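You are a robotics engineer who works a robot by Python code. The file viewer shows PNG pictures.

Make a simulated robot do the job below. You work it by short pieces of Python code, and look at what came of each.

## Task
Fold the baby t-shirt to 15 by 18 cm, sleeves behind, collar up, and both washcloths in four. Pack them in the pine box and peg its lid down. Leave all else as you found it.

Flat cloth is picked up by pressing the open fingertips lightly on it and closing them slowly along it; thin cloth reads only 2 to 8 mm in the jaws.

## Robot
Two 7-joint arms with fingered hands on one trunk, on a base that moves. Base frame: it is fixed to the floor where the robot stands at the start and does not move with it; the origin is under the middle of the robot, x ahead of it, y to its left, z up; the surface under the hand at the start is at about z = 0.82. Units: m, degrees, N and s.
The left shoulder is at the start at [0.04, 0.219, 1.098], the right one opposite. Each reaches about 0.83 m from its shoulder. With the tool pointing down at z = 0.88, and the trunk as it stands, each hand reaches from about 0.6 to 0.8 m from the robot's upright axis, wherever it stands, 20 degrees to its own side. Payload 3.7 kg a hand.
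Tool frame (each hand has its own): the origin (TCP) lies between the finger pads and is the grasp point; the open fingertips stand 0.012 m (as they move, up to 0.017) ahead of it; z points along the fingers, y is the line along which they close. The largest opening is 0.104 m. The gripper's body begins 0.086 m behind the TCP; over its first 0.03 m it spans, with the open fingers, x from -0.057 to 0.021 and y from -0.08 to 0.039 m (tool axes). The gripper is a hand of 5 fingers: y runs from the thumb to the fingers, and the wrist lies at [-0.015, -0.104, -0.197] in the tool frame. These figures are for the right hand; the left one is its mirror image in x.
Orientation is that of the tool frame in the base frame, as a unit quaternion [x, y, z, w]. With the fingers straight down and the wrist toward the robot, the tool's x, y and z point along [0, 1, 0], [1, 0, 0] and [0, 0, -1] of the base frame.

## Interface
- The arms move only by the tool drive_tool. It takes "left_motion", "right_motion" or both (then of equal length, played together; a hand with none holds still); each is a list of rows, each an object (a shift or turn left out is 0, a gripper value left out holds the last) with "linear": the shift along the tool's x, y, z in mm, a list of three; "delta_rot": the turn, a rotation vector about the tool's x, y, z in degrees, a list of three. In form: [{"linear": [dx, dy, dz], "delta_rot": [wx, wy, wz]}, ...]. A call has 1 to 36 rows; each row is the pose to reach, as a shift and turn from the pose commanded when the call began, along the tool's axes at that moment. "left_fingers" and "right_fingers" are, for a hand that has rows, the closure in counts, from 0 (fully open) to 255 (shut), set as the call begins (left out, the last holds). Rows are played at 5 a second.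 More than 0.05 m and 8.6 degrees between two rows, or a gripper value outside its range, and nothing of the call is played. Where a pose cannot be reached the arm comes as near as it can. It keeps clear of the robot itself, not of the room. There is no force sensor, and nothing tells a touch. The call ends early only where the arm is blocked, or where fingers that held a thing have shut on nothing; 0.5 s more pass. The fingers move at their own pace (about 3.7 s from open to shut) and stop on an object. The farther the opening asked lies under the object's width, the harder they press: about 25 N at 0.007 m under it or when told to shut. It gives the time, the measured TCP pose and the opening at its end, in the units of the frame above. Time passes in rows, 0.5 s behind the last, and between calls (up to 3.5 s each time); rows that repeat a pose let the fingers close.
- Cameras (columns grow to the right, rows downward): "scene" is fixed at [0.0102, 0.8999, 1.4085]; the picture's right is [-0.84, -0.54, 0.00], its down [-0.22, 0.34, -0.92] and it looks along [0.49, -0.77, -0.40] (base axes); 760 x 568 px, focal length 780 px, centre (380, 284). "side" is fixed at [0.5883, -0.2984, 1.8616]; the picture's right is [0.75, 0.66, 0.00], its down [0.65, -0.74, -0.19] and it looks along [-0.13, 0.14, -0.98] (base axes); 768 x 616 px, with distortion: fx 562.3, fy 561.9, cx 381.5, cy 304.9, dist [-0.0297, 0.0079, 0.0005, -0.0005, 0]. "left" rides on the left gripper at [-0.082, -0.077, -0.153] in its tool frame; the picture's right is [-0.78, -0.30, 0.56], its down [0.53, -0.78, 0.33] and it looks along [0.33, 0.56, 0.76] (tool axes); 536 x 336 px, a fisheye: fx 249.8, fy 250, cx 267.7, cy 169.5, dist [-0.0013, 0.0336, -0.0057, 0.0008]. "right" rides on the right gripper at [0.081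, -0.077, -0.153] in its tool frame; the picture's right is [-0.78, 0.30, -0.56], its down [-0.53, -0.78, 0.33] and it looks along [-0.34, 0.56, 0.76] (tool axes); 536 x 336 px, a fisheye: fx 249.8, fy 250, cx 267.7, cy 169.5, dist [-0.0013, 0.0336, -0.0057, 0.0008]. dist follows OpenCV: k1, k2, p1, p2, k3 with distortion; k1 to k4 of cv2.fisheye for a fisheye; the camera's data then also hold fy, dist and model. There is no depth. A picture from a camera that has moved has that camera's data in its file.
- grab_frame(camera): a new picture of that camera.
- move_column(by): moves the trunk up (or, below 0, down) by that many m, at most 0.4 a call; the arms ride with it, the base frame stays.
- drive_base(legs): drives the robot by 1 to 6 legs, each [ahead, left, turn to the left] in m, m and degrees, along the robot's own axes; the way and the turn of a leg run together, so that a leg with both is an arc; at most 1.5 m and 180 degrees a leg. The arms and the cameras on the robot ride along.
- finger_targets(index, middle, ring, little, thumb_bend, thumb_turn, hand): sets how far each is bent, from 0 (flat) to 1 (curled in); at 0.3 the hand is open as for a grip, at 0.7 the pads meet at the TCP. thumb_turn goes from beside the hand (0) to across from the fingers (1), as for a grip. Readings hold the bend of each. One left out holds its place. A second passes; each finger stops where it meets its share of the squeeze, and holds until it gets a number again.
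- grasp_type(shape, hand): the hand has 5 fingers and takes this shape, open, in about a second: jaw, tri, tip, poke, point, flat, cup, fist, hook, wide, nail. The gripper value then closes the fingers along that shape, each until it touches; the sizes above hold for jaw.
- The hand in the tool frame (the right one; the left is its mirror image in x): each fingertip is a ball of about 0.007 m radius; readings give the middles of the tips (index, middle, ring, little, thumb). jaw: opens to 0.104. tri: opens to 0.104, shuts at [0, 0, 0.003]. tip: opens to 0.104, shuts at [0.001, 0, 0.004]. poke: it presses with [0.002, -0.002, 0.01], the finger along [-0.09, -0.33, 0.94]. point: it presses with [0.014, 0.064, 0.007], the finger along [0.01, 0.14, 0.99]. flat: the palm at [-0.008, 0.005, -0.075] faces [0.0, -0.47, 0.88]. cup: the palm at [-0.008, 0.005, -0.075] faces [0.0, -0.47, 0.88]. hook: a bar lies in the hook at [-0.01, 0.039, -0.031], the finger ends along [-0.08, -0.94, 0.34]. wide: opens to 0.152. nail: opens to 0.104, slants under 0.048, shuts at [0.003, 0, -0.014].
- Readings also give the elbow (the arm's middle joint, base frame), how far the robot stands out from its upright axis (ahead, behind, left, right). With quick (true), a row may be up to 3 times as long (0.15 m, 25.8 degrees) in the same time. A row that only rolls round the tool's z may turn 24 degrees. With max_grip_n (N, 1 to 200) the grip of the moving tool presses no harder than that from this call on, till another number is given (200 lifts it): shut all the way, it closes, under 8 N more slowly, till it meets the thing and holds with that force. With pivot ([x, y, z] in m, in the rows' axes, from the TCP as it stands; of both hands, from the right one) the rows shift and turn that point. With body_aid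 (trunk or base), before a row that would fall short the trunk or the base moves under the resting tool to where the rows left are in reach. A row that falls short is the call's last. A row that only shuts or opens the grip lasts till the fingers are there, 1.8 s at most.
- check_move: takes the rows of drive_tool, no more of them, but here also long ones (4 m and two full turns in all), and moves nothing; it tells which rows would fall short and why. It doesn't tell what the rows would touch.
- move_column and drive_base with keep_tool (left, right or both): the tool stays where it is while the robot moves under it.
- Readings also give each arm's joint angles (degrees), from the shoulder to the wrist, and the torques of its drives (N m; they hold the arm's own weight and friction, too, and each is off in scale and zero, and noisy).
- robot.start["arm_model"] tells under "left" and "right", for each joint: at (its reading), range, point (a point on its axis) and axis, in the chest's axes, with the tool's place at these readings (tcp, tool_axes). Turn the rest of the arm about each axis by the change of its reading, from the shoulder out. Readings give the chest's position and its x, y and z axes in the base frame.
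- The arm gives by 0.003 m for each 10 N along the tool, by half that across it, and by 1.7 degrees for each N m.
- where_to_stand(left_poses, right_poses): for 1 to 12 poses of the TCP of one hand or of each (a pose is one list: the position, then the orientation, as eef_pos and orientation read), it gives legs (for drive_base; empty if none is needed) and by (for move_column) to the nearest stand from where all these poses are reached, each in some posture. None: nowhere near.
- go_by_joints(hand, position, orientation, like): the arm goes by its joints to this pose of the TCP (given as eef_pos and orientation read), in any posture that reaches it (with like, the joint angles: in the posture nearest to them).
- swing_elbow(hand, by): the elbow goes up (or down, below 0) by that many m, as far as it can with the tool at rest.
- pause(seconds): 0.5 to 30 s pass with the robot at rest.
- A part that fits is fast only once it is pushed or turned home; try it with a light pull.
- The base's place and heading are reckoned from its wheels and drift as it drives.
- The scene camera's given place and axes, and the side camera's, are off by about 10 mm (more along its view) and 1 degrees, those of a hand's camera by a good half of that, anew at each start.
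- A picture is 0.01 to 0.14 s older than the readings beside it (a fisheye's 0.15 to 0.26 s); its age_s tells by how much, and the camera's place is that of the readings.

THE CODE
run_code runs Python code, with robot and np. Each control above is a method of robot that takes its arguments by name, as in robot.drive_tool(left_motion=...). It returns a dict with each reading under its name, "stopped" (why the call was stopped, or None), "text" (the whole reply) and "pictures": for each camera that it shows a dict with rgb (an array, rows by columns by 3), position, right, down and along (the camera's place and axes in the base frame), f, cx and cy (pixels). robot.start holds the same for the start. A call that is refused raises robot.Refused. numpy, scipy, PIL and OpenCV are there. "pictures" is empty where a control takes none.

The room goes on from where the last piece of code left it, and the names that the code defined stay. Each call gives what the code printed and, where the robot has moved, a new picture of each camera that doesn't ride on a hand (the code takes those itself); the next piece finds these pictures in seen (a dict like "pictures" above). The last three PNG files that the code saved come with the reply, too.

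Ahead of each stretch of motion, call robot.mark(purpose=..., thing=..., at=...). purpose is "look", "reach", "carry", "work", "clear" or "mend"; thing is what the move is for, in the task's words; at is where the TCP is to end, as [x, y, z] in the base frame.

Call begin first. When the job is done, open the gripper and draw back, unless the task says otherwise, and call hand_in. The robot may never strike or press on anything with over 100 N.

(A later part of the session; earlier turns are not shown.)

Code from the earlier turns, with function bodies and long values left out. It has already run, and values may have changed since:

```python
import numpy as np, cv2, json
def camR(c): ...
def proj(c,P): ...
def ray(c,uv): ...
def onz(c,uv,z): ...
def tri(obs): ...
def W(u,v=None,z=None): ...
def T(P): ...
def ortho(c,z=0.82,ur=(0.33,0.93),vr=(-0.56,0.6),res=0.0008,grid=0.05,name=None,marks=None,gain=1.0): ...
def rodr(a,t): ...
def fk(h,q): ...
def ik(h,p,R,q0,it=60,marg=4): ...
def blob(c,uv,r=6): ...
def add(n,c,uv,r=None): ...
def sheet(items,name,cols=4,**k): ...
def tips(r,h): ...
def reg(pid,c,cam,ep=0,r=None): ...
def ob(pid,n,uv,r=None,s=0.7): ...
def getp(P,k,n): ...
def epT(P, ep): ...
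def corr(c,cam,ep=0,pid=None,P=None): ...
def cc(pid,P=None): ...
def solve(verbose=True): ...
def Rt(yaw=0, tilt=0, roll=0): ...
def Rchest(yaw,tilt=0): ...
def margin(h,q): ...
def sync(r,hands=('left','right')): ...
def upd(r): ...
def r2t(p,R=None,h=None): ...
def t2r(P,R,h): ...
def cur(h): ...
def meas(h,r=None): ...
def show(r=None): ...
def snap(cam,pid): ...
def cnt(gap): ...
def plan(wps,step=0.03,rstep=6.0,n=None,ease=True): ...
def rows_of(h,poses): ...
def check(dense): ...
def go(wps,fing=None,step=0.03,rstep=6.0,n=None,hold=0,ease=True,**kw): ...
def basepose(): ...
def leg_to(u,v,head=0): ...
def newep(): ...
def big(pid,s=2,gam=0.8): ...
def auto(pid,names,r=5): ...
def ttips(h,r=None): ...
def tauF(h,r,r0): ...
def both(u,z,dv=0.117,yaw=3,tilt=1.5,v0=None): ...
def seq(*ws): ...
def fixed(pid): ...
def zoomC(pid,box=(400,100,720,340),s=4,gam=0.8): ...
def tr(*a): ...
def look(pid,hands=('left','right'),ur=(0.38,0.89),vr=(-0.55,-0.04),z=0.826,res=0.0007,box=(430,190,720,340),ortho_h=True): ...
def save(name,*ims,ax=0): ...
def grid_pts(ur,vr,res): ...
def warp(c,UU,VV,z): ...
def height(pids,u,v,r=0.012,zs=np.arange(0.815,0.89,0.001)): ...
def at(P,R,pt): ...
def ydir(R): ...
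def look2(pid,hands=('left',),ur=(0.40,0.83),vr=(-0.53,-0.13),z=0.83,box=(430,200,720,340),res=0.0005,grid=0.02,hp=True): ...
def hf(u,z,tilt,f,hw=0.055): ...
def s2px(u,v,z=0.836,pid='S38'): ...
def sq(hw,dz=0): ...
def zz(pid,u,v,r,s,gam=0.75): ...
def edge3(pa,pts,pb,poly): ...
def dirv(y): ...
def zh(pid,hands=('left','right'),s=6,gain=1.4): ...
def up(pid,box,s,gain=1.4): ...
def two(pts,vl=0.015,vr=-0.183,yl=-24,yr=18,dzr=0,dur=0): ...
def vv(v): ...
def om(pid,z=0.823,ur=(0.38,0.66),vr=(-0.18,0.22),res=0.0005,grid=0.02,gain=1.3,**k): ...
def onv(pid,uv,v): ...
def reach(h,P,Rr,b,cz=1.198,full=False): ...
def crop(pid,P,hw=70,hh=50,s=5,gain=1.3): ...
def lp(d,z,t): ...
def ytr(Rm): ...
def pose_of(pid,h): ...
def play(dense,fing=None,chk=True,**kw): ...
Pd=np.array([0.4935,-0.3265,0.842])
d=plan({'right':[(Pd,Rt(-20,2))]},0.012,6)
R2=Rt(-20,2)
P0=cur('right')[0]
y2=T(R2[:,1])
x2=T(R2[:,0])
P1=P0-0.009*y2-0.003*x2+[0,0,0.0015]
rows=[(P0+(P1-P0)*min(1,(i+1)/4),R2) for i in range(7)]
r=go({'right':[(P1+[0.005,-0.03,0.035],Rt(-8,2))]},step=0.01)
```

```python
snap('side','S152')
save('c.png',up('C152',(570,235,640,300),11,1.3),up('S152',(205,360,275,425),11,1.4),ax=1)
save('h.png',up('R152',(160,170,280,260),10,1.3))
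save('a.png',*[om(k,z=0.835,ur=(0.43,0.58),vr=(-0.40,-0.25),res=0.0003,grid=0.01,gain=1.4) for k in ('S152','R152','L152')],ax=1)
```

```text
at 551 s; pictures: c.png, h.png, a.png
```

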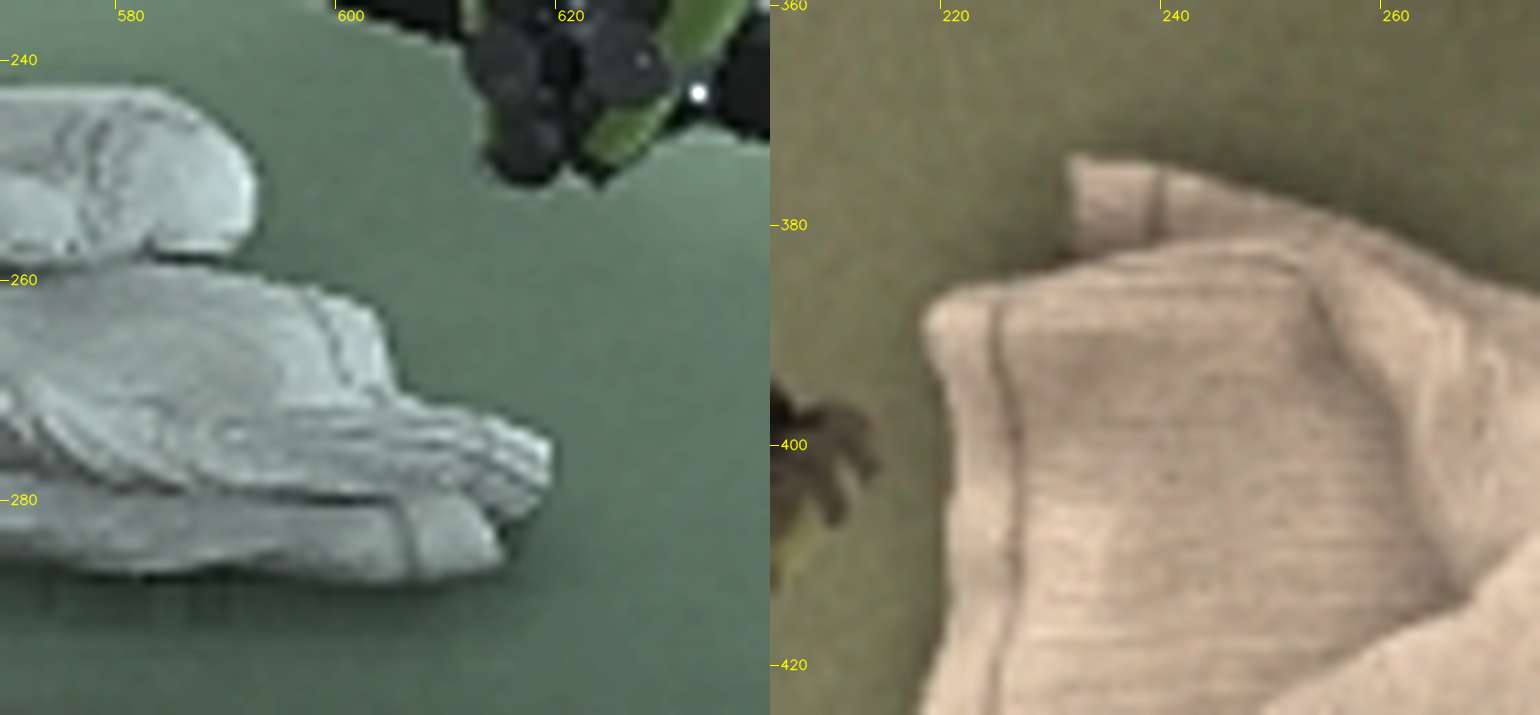

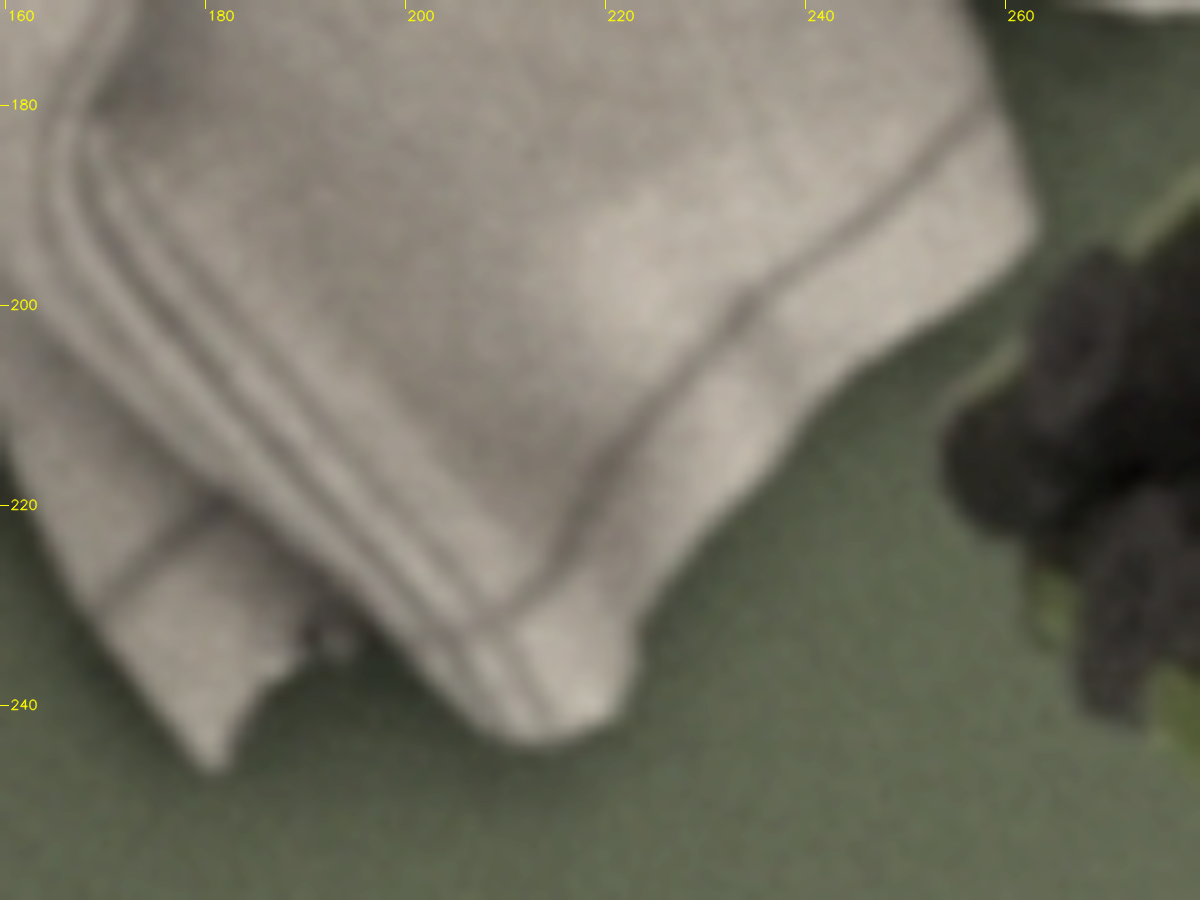

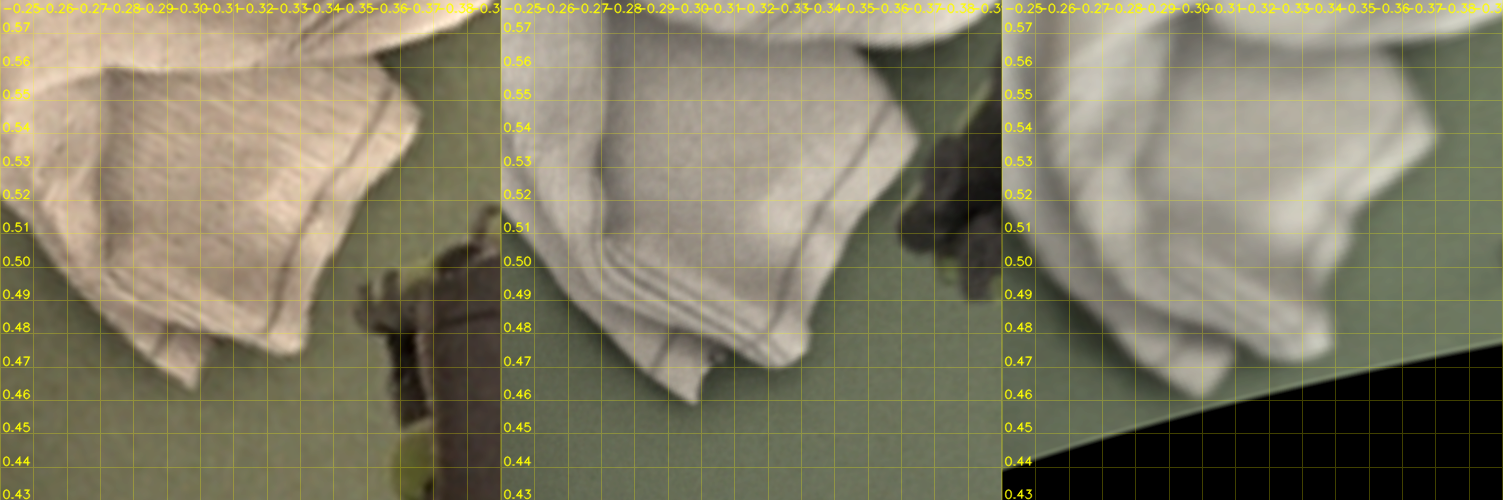

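```python
R2=Rt(-20,2); Pr=at((0.4665,-0.3225,0.8288),R2,(0,-0.0205,0.003))[0]; print(Pr)
d=plan({'right':[(Pr+[0,-0.008,0.035],Rt(-17,2)),(Pr+[0,0,0.012],R2),(Pr,R2)]},0.014,5)
robot.mark(purpose='mend',thing='baby t-shirt (right hem corner)',at=W(*Pr).tolist())
r=play(d,{'right':cnt(0.026)}); print(meas('right'),r['right_finger_gap'],ttips('right')[[0,1,4]])
snap('right','R153'); save('h.png',up('R153',(200,150,330,290),7,1.4))
```

```text
[ 0.4857 -0.3295  0.8325]
[ 0.486  -0.3306  0.8345] 0.0278 [[ 0.5068 -0.3315  0.8317]
 [ 0.5012 -0.3477  0.8311]
 [ 0.4655 -0.3226  0.8306]]
at 553 s; pictures: scene, side, h.png
```

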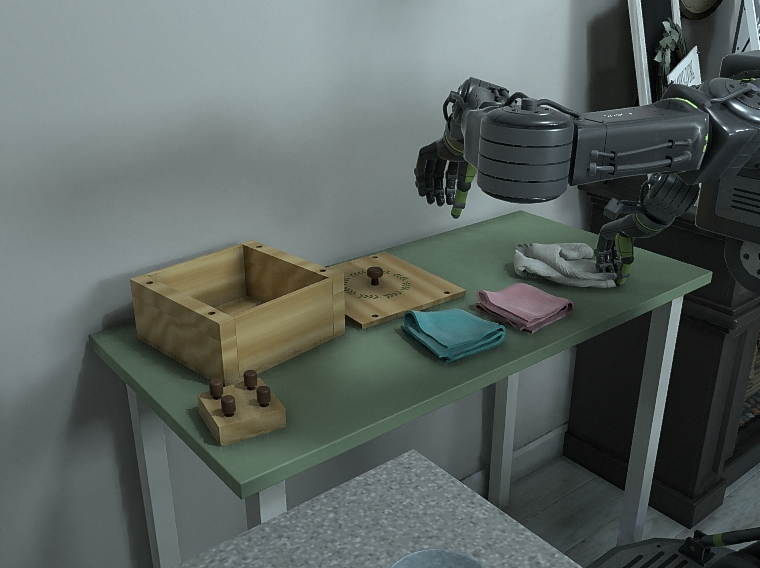

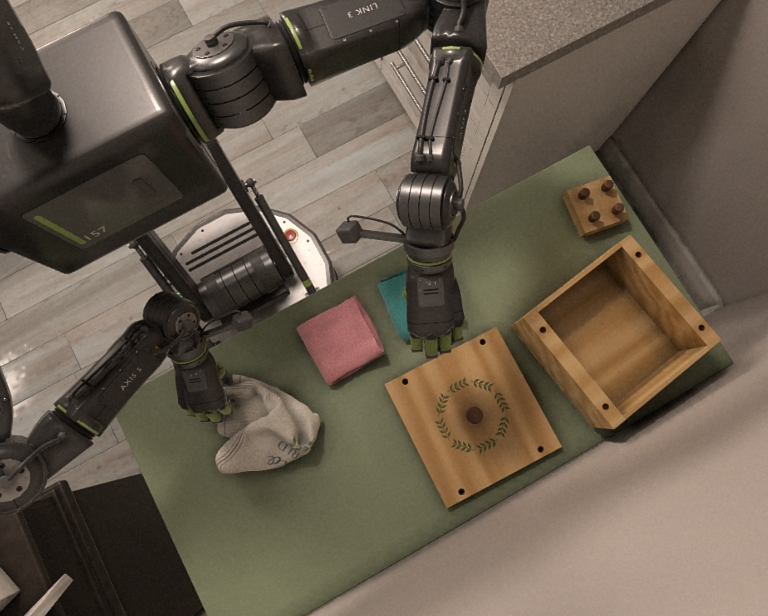

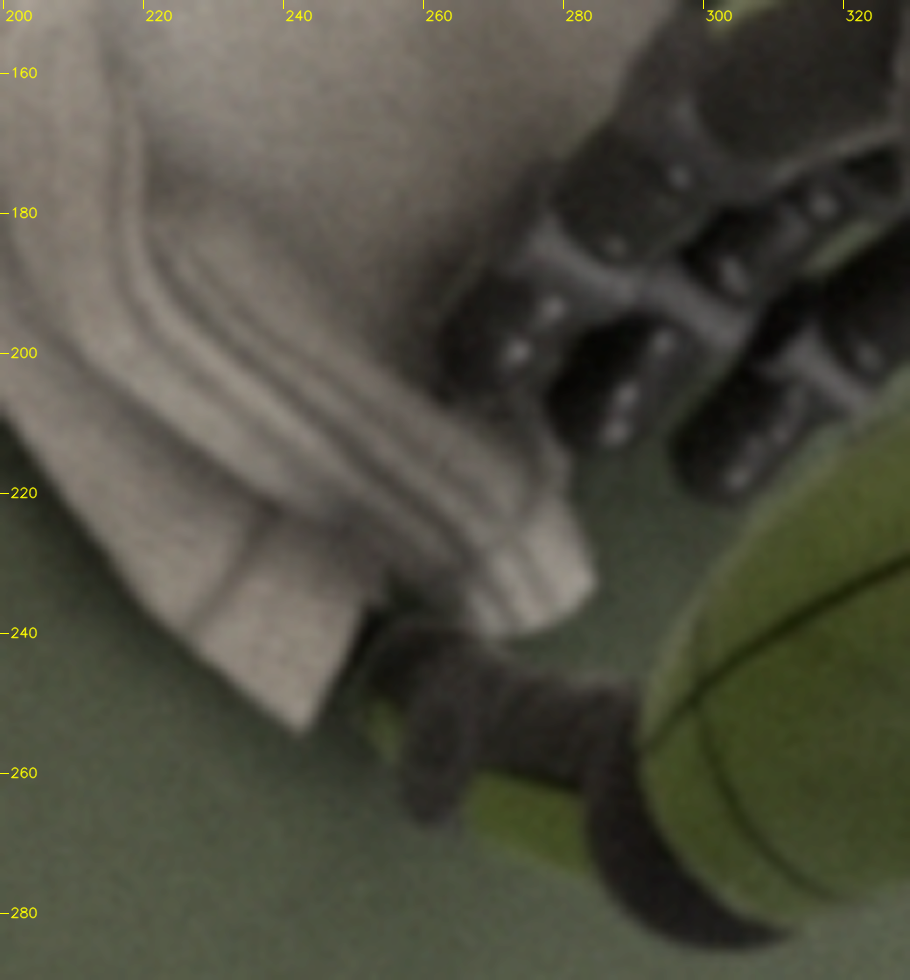

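```python
r=play({'right':[(Pr,R2)]*6},{'right':255})
r=go({'right':[(Pr+[0.0,-0.004,0.02],Rt(-17,2)),(Pr+[0.005,-0.028,0.045],Rt(-6,2))]},step=0.011); show(r)
snap('right','R154'); snap('left','L154'); snap('scene','C154')
save('h.png',up('R154',(150,120,330,310),4,1.3),up('L154',(440,10,536,130),7,1.3),ax=1)
```

```text
t 557.5 stopped None chest [0.0486, -0.3231, 1.1974] base [0.0473, -0.326, -17.9]
left at [0.5715 0.0101 1.0207] cmd [0.572  0.0121 1.0198] gap 0.0308 q [120.0, 86.0, -119.0, 128.0, 75.0, -47.0, 23.0] tau [6.57, -6.24, 7.69, -0.56, -0.31, 0.77, 0.14]
right at [ 0.4901 -0.3584  0.8775] cmd [ 0.4907 -0.3575  0.8775] gap 0.0 q [86.0, 26.0, -119.0, 136.0, 32.0, -94.0, 126.0] tau [12.11, -0.48, 3.34, 1.09, -0.43, -0.45, -0.12]
at 558 s; pictures: scene, side, h.png
```

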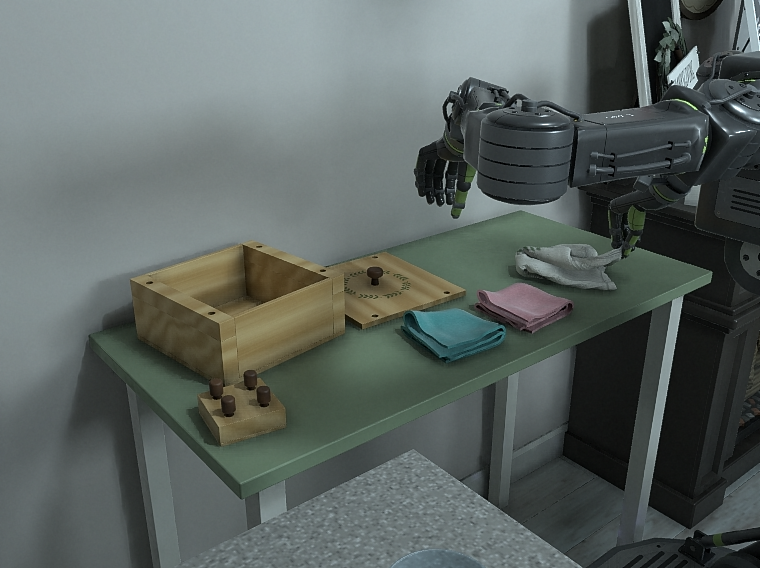

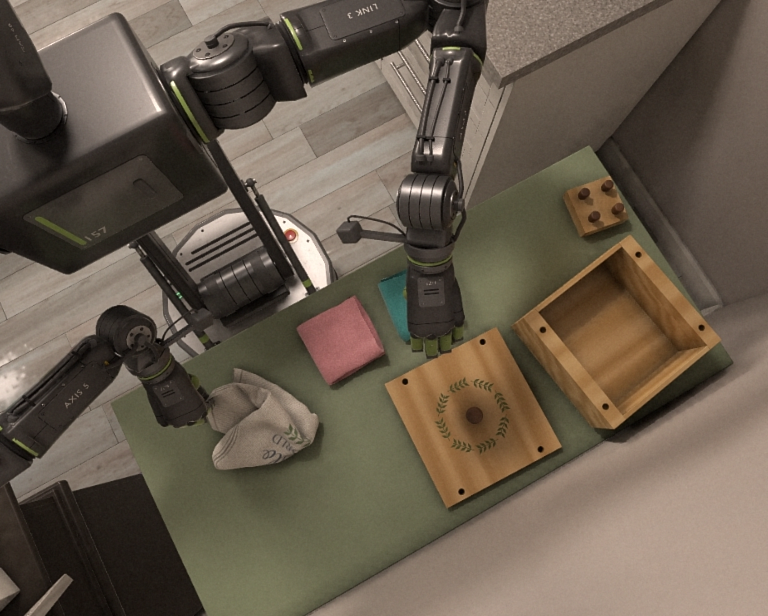

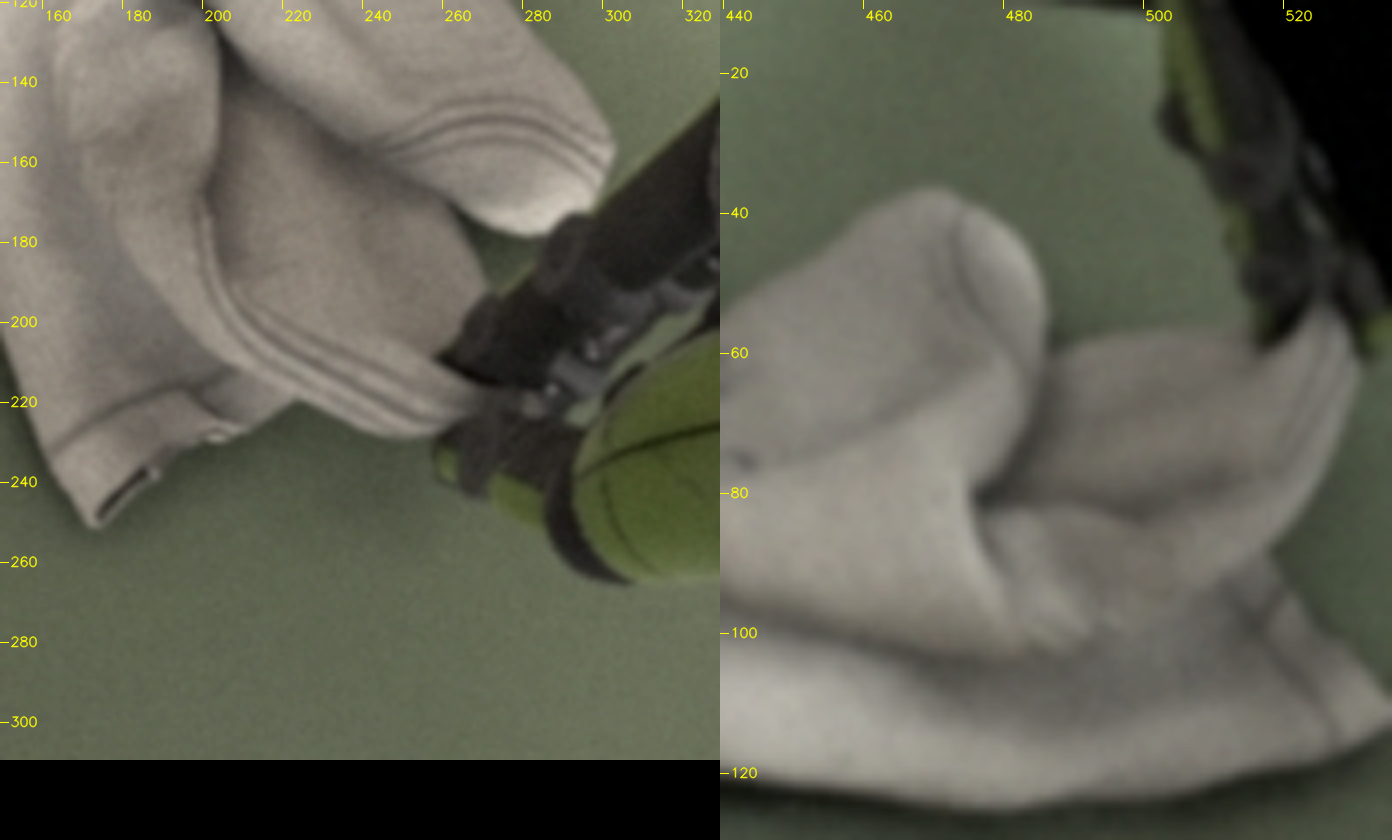

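```python
HL=tr(('R154',(174,251)),('L154',(535.5,111)))
d=plan({'right':[((0.51,-0.395,0.905),Rt(22,2)),((0.535,-0.425,0.92),Rt(50,0)),((0.545,-0.43,0.92),Rt(62,0))],
        'left':[((0.54,-0.06,0.99),Rt(-24,4)),((0.495,-0.20,0.94),Rt(-38,2)),((0.475,-0.275,0.885),Rt(-44,2))]},0.025,5.5)
print(len(d['left']))
robot.mark(purpose='mend',thing='baby t-shirt (left hem corner)',at=W(0.475,-0.295,0.835).tolist())
r=play(d,{'left':cnt(0.028)}); show(r)
look2('155',['left','right'],box=None,ur=(0.40,0.70),vr=(-0.48,-0.18),z=0.83,res=0.0006)
```

```text
[ 0.4533 -0.3047  0.8318] [[1.0, -1.6], [0.8, 0.7]]
18
t 562.6 stopped None chest [0.0488, -0.3254, 1.196] base [0.0473, -0.326, -17.9]
left at [ 0.4747 -0.2768  0.8852] cmd [ 0.475 -0.275  0.885] gap 0.0292 q [88.0, 30.0, -116.0, 134.0, 28.0, -61.0, 81.0] tau [11.17, -1.23, 6.29, 1.65, -0.75, 0.11, 0.13]
right at [ 0.5448 -0.432   0.9193] cmd [ 0.545 -0.43   0.92 ] gap 0.0 q [103.0, 59.0, -122.0, 122.0, 83.0, -31.0, 1.0] tau [10.77, -2.27, 4.75, -0.35, 0.11, 0.7, -0.04]
at 563 s; pictures: scene, side, a155.png, h155.png
```

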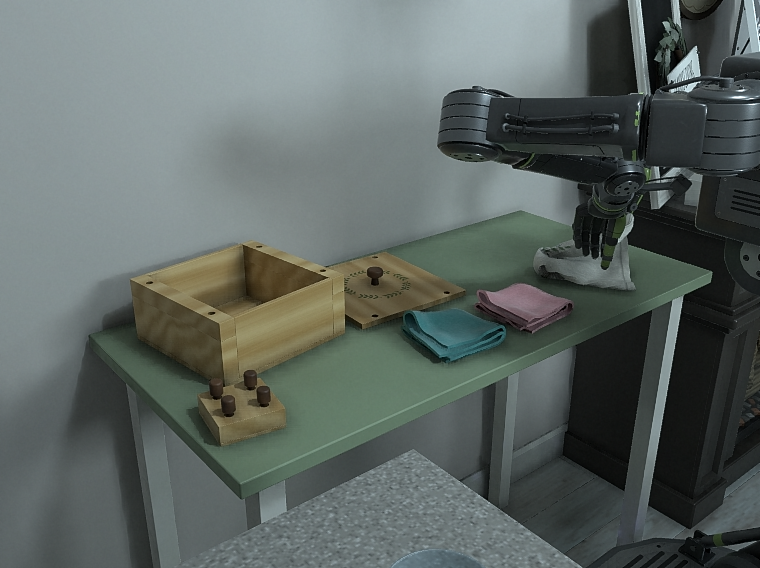

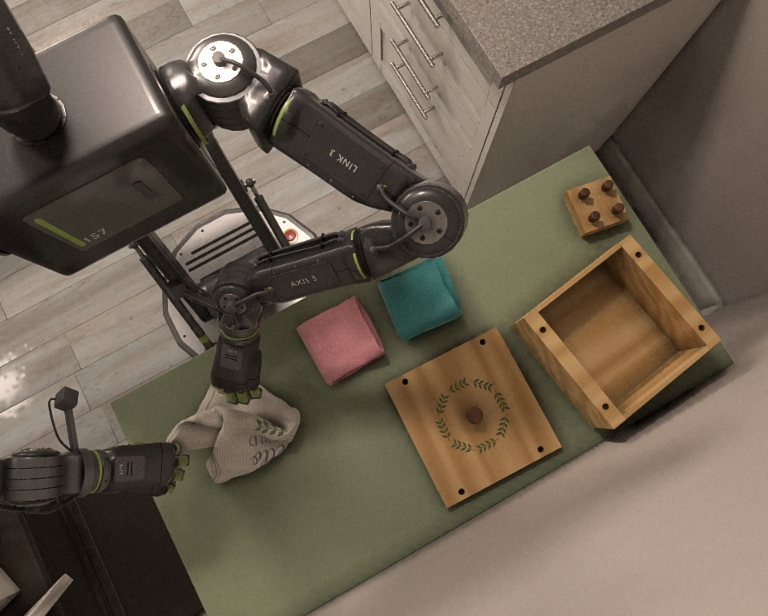

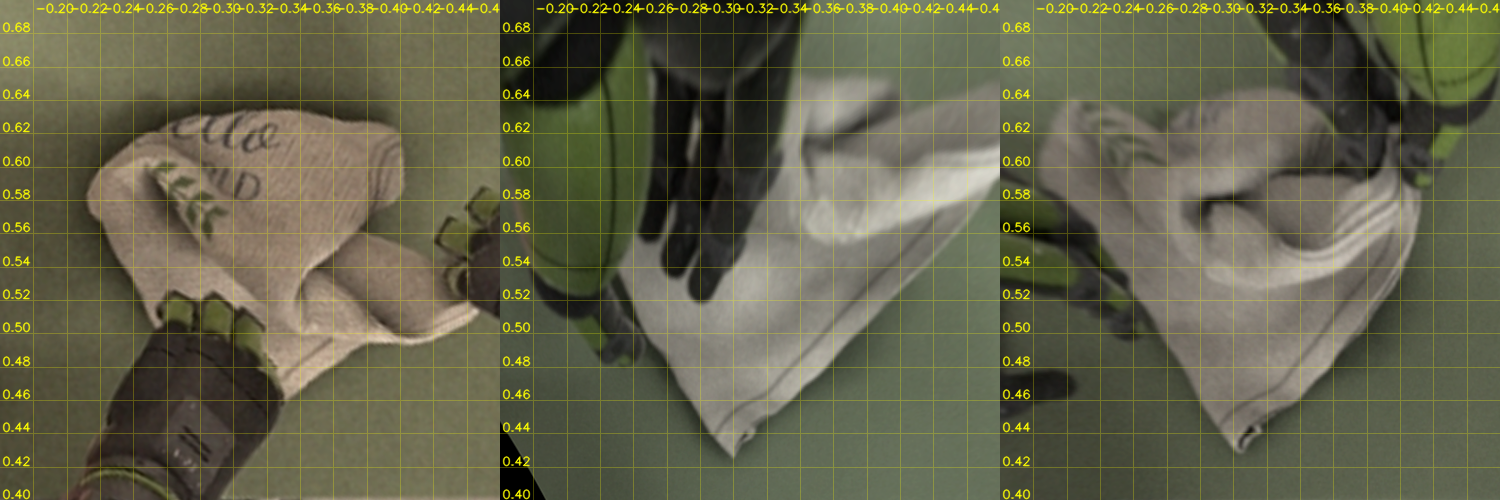

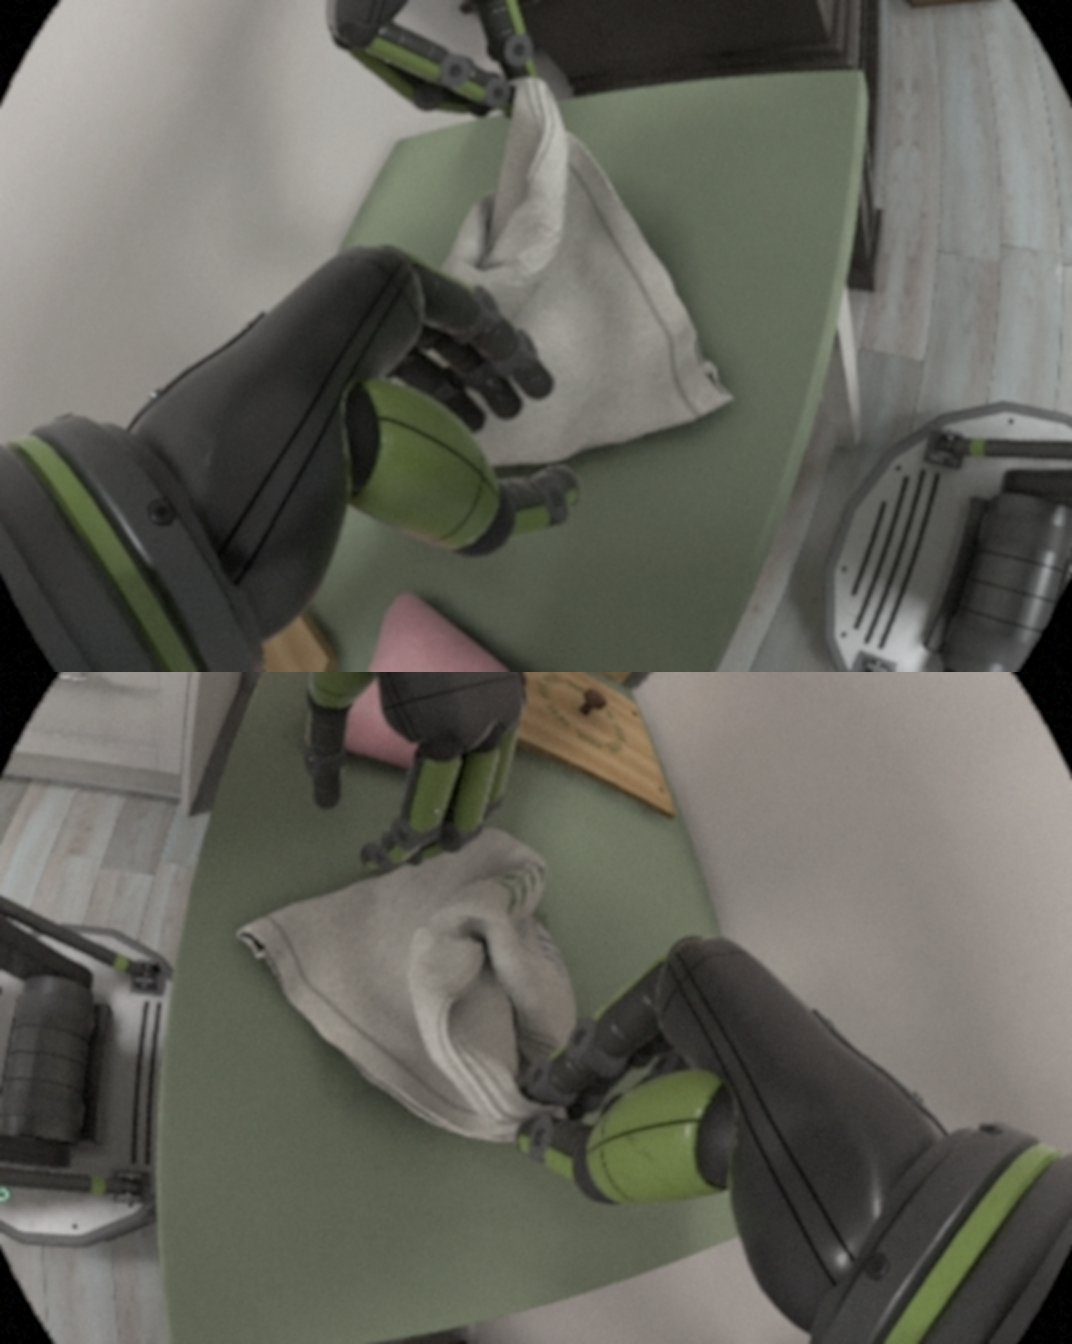

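```python
HL=tr(('R155',(119,131.5)),('L155',(366,199)))
print(T(onz(cc('L155'),np.array([340.,210]),0.826)),T(onz(cc('L155'),np.array([341.,158]),0.83)))
RL=Rt(-49,3); t_=np.array([np.cos(np.radians(-49)),np.sin(np.radians(-49))]); n_=np.array([np.cos(np.radians(36)),np.sin(np.radians(36))])
th=HL[:2]+0.012*n_-0.003*t_; Pl=at((*th,0.8285),RL,(0,-0.022,0.003))[0]; print(Pl)
d=plan({'left':[(Pl+[0.004,0.008,0.03],RL),(Pl+[0,0,0.012],RL),(Pl,RL)]},0.016,5)
r=play(d); print(meas('left'),ttips('left')[[0,1,4]])
snap('left','L156'); snap('right','R156'); save('h.png',up('L156',(200,150,340,290),6,1.3),up('R156',(85,80,185,190),7,1.3),ax=1)
```

```text
[ 0.4292 -0.3209  0.8213] [[-0.6, 0.2], [-0.7, 0.1]]
[ 0.4471 -0.3047  0.826 ] [ 0.4613 -0.3513  0.83  ]
[ 0.4512 -0.328   0.8326]
[ 0.4504 -0.3303  0.8333] [[ 0.4597 -0.3495  0.8305]
 [ 0.4719 -0.3393  0.8296]
 [ 0.4361 -0.3131  0.8293]]
at 565 s; pictures: scene, side, h.png
```

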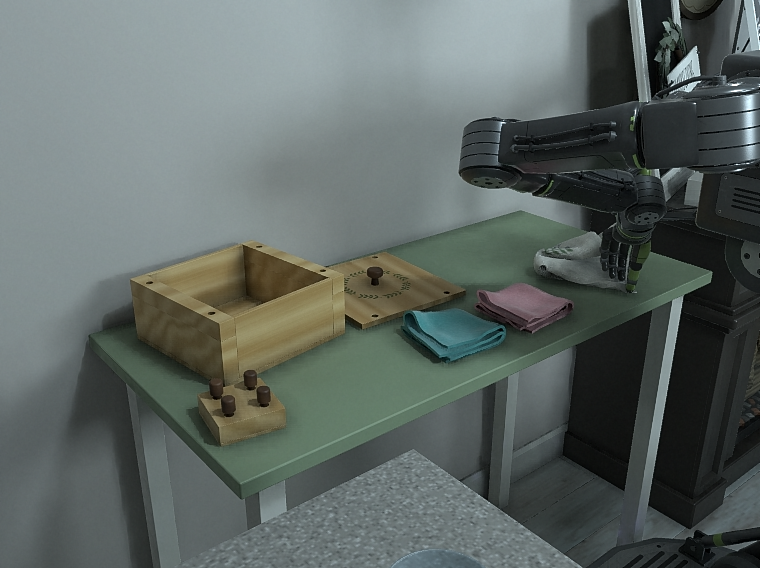

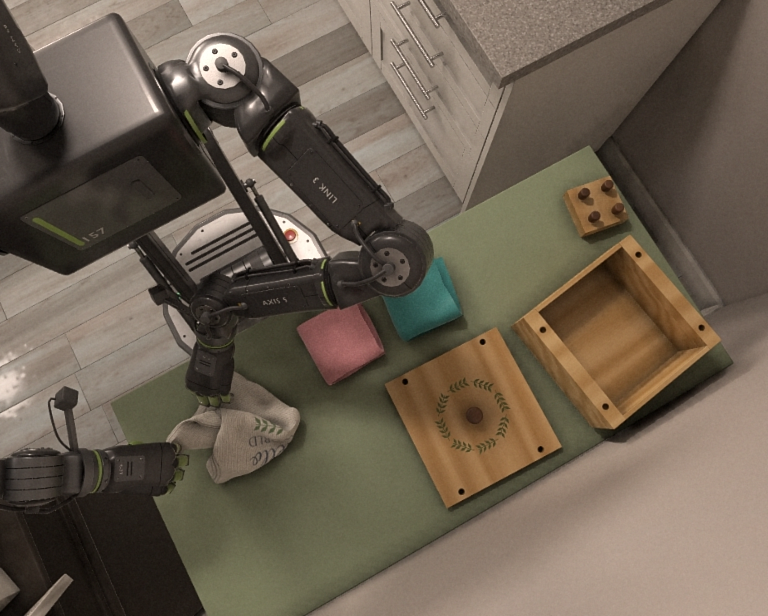

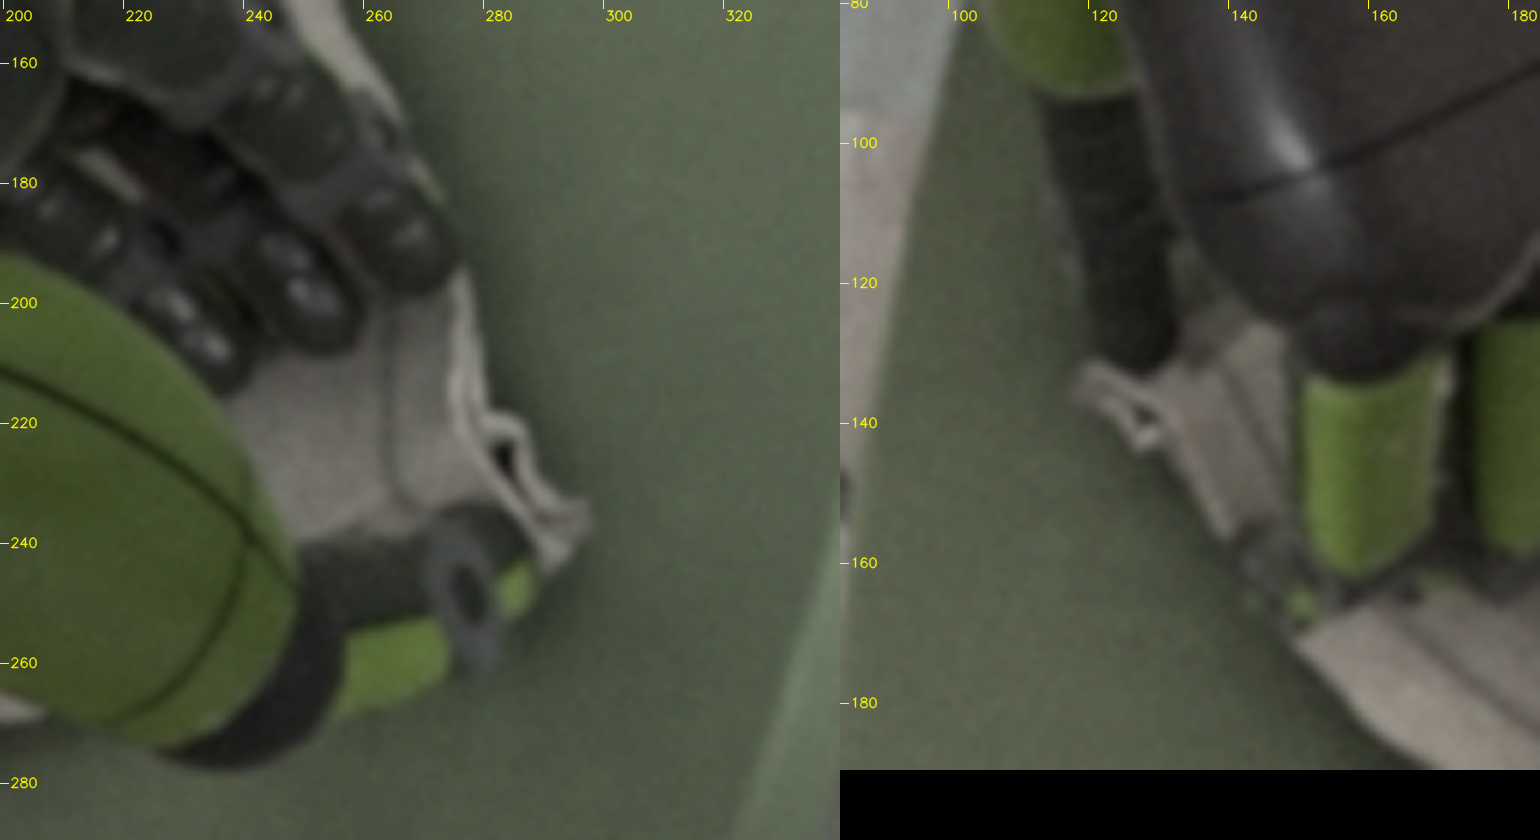

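```python
r=play({'left':[(Pl,RL)]*7},{'left':255}); print(r['left_finger_gap'],meas('left'))
d=plan({'left':[((0.458,-0.318,0.865),Rt(-50,2)),((0.49,-0.275,0.93),Rt(-55,0)),((0.545,-0.235,1.0),Rt(-62,0))],
        'right':[((0.545,-0.43,0.925),Rt(62,0)),((0.545,-0.425,0.95),Rt(64,0)),((0.55,-0.405,1.0),Rt(66,0))]},0.018,5)
robot.mark(purpose='mend',thing='baby t-shirt (unfold)',at=W(0.545,-0.235,1.0).tolist())
r=play(d); show(r)
look2('157',['left','right'],box=(470,170,700,320),ur=(0.40,0.70),vr=(-0.48,-0.18),z=0.83,res=0.0006)
```

```text
0.0 [ 0.451  -0.33    0.8335]
t 571.4 stopped None chest [0.0489, -0.3252, 1.1994] base [0.0473, -0.326, -17.9]
left at [ 0.545  -0.2371  1.001 ] cmd [ 0.545 -0.235  1.   ] gap 0.0 q [119.0, 37.0, -124.0, 123.0, 86.0, -30.0, 26.0] tau [11.83, -2.04, 6.87, -1.7, -0.27, 0.35, 0.18]
right at [ 0.5494 -0.4063  0.9996] cmd [ 0.55  -0.405  1.   ] gap 0.0 q [110.0, 56.0, -115.0, 122.0, 98.0, -40.0, -4.0] tau [11.39, -1.76, 4.69, -1.24, 0.18, 0.48, -0.09]
at 571 s; pictures: scene, side, a157.png, c157.png, h157.png
```

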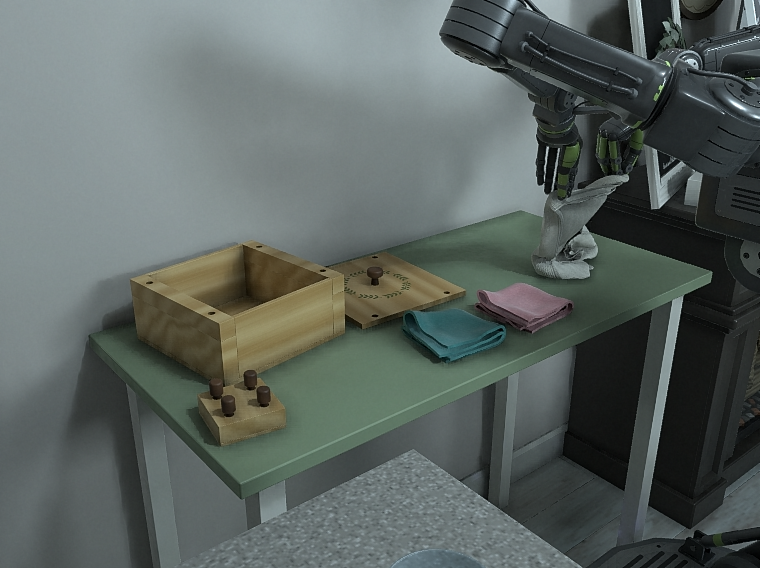

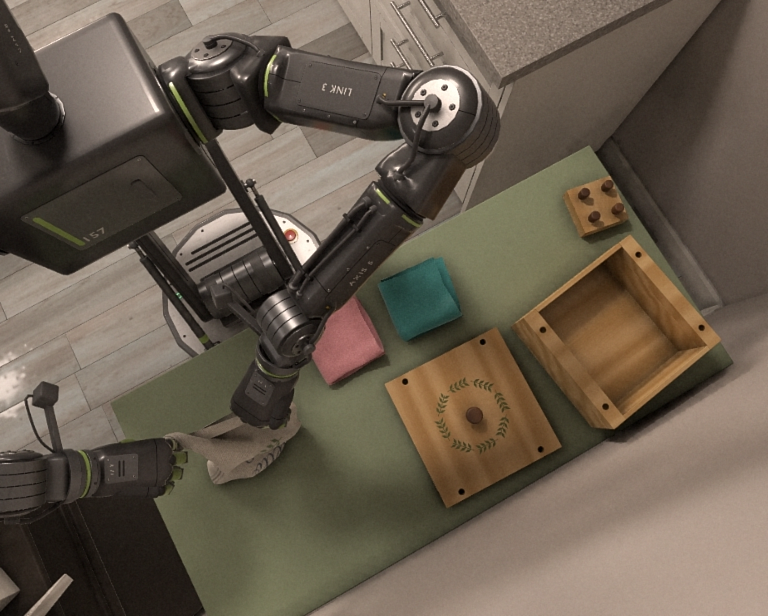

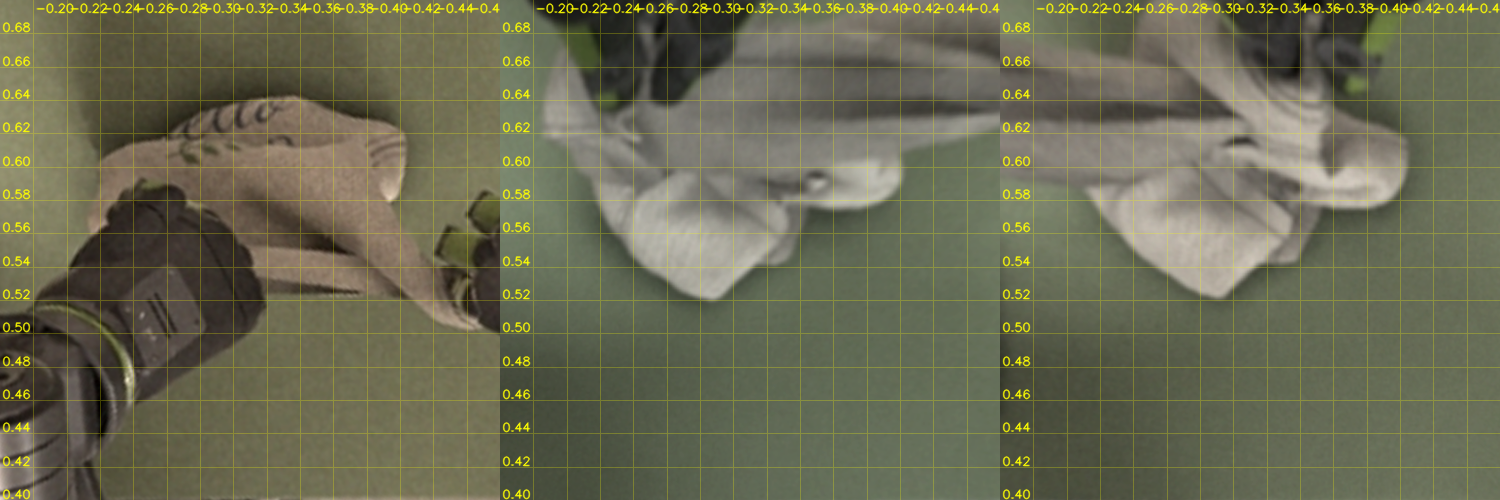

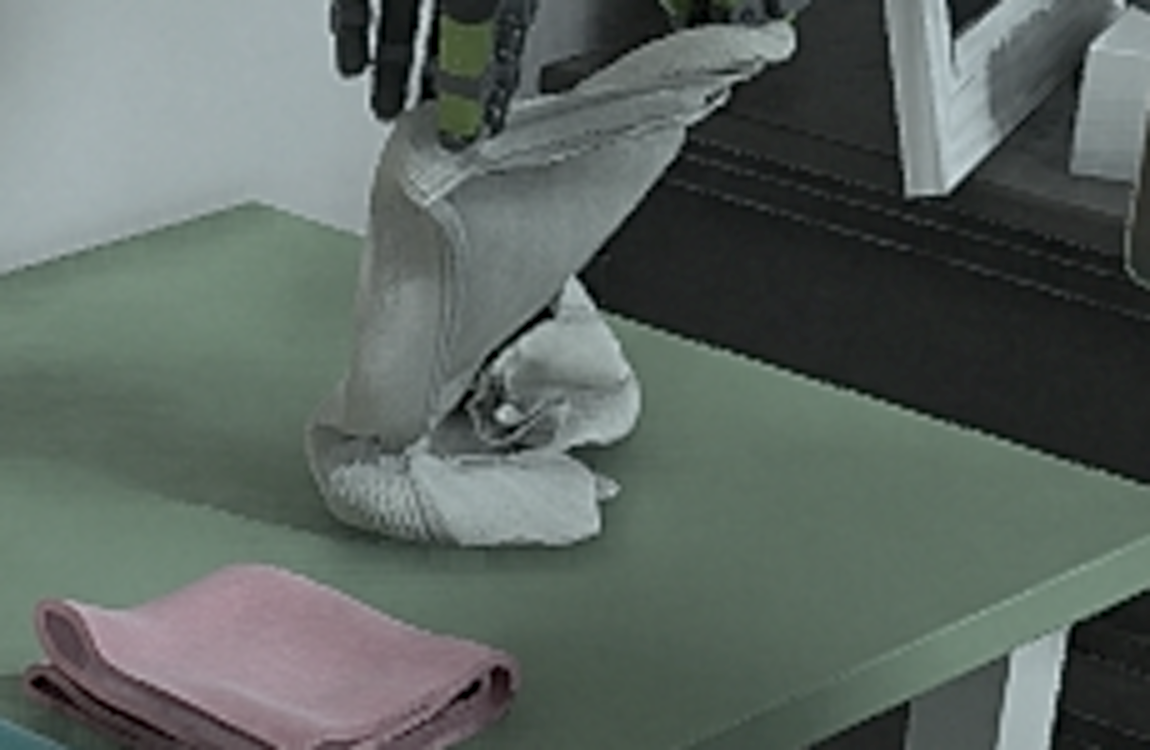

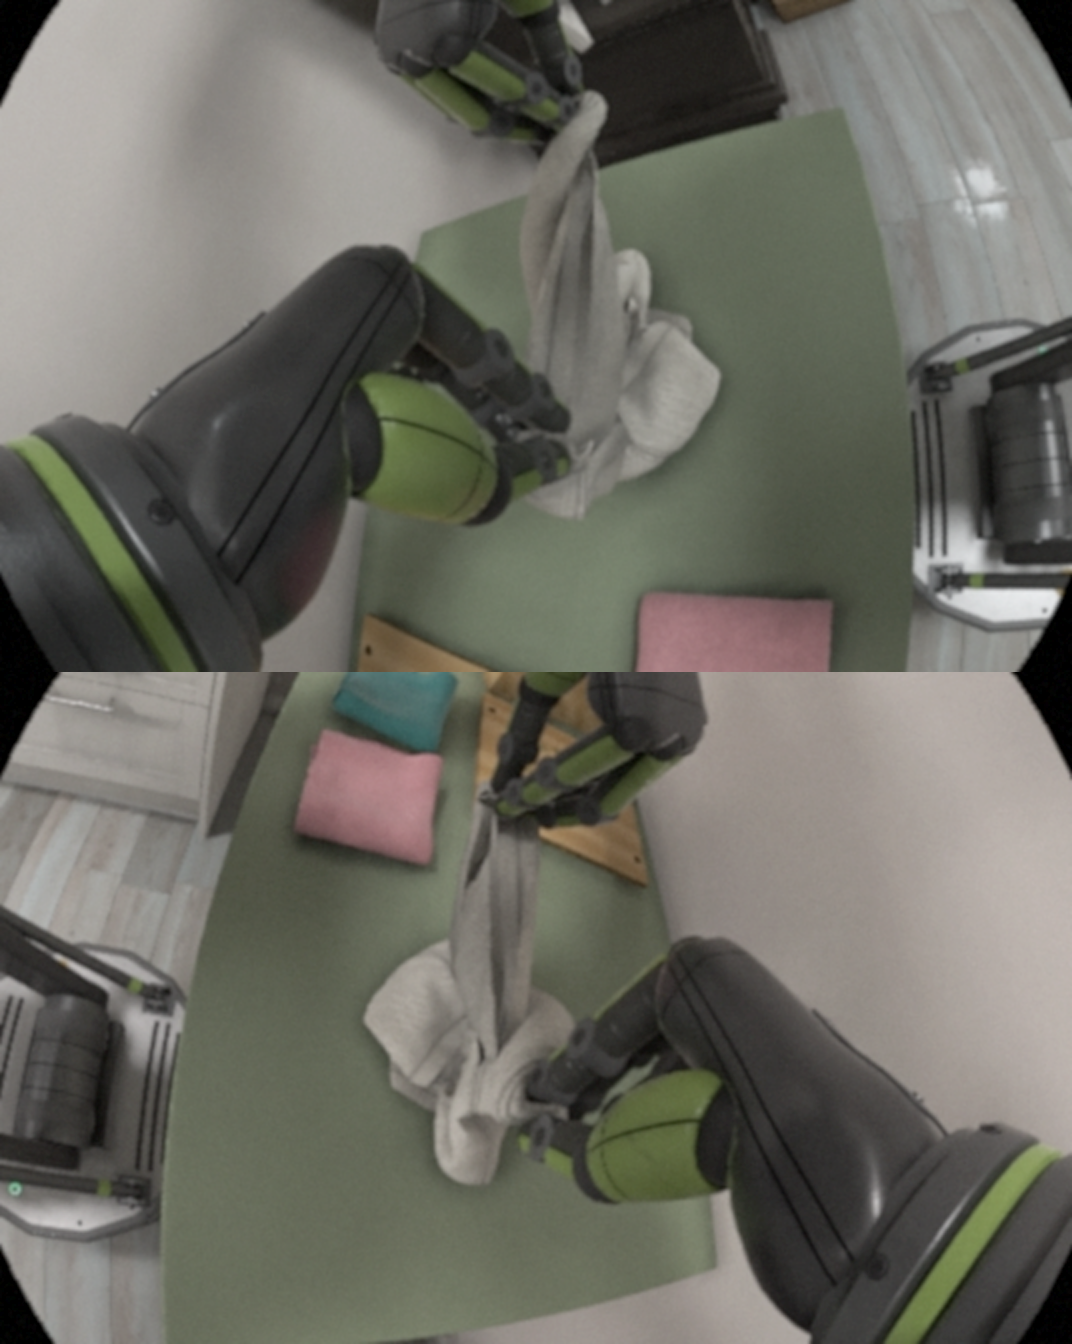

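```python
d=plan({'left':[((0.55,-0.232,1.10),Rt(-62,0)),((0.53,-0.23,1.195),Rt(-62,4))],
        'right':[((0.55,-0.40,1.10),Rt(62,0)),((0.53,-0.397,1.195),Rt(58,4))]},0.02,5)
r=play(d); show(r); print(T(np.array(r['left_elbow'])),T(np.array(r['right_elbow'])))
look2('158',['left','right'],box=(480,80,700,320),ur=(0.40,0.70),vr=(-0.48,-0.18),z=0.83,res=0.0006)
```

```text
t 574.5 stopped None chest [0.0484, -0.325, 1.1982] base [0.0473, -0.326, -17.9]
left at [ 0.5295 -0.2327  1.1952] cmd [ 0.53  -0.23   1.195] gap 0.0 q [135.0, 44.0, -105.0, 116.0, 120.0, -51.0, 8.0] tau [10.04, -3.52, 6.83, -3.72, -0.19, 0.62, 0.21]
right at [ 0.53   -0.3989  1.1944] cmd [ 0.53  -0.397  1.195] gap 0.0 q [132.0, 57.0, -101.0, 119.0, 118.0, -59.0, 6.0] tau [9.41, -3.57, 4.42, -3.61, 0.09, 0.67, -0.09]
[0.3562 0.1416 1.365 ] [ 0.3497 -0.7588  1.3217]
at 575 s; pictures: scene, side, a158.png, c158.png, h158.png
```

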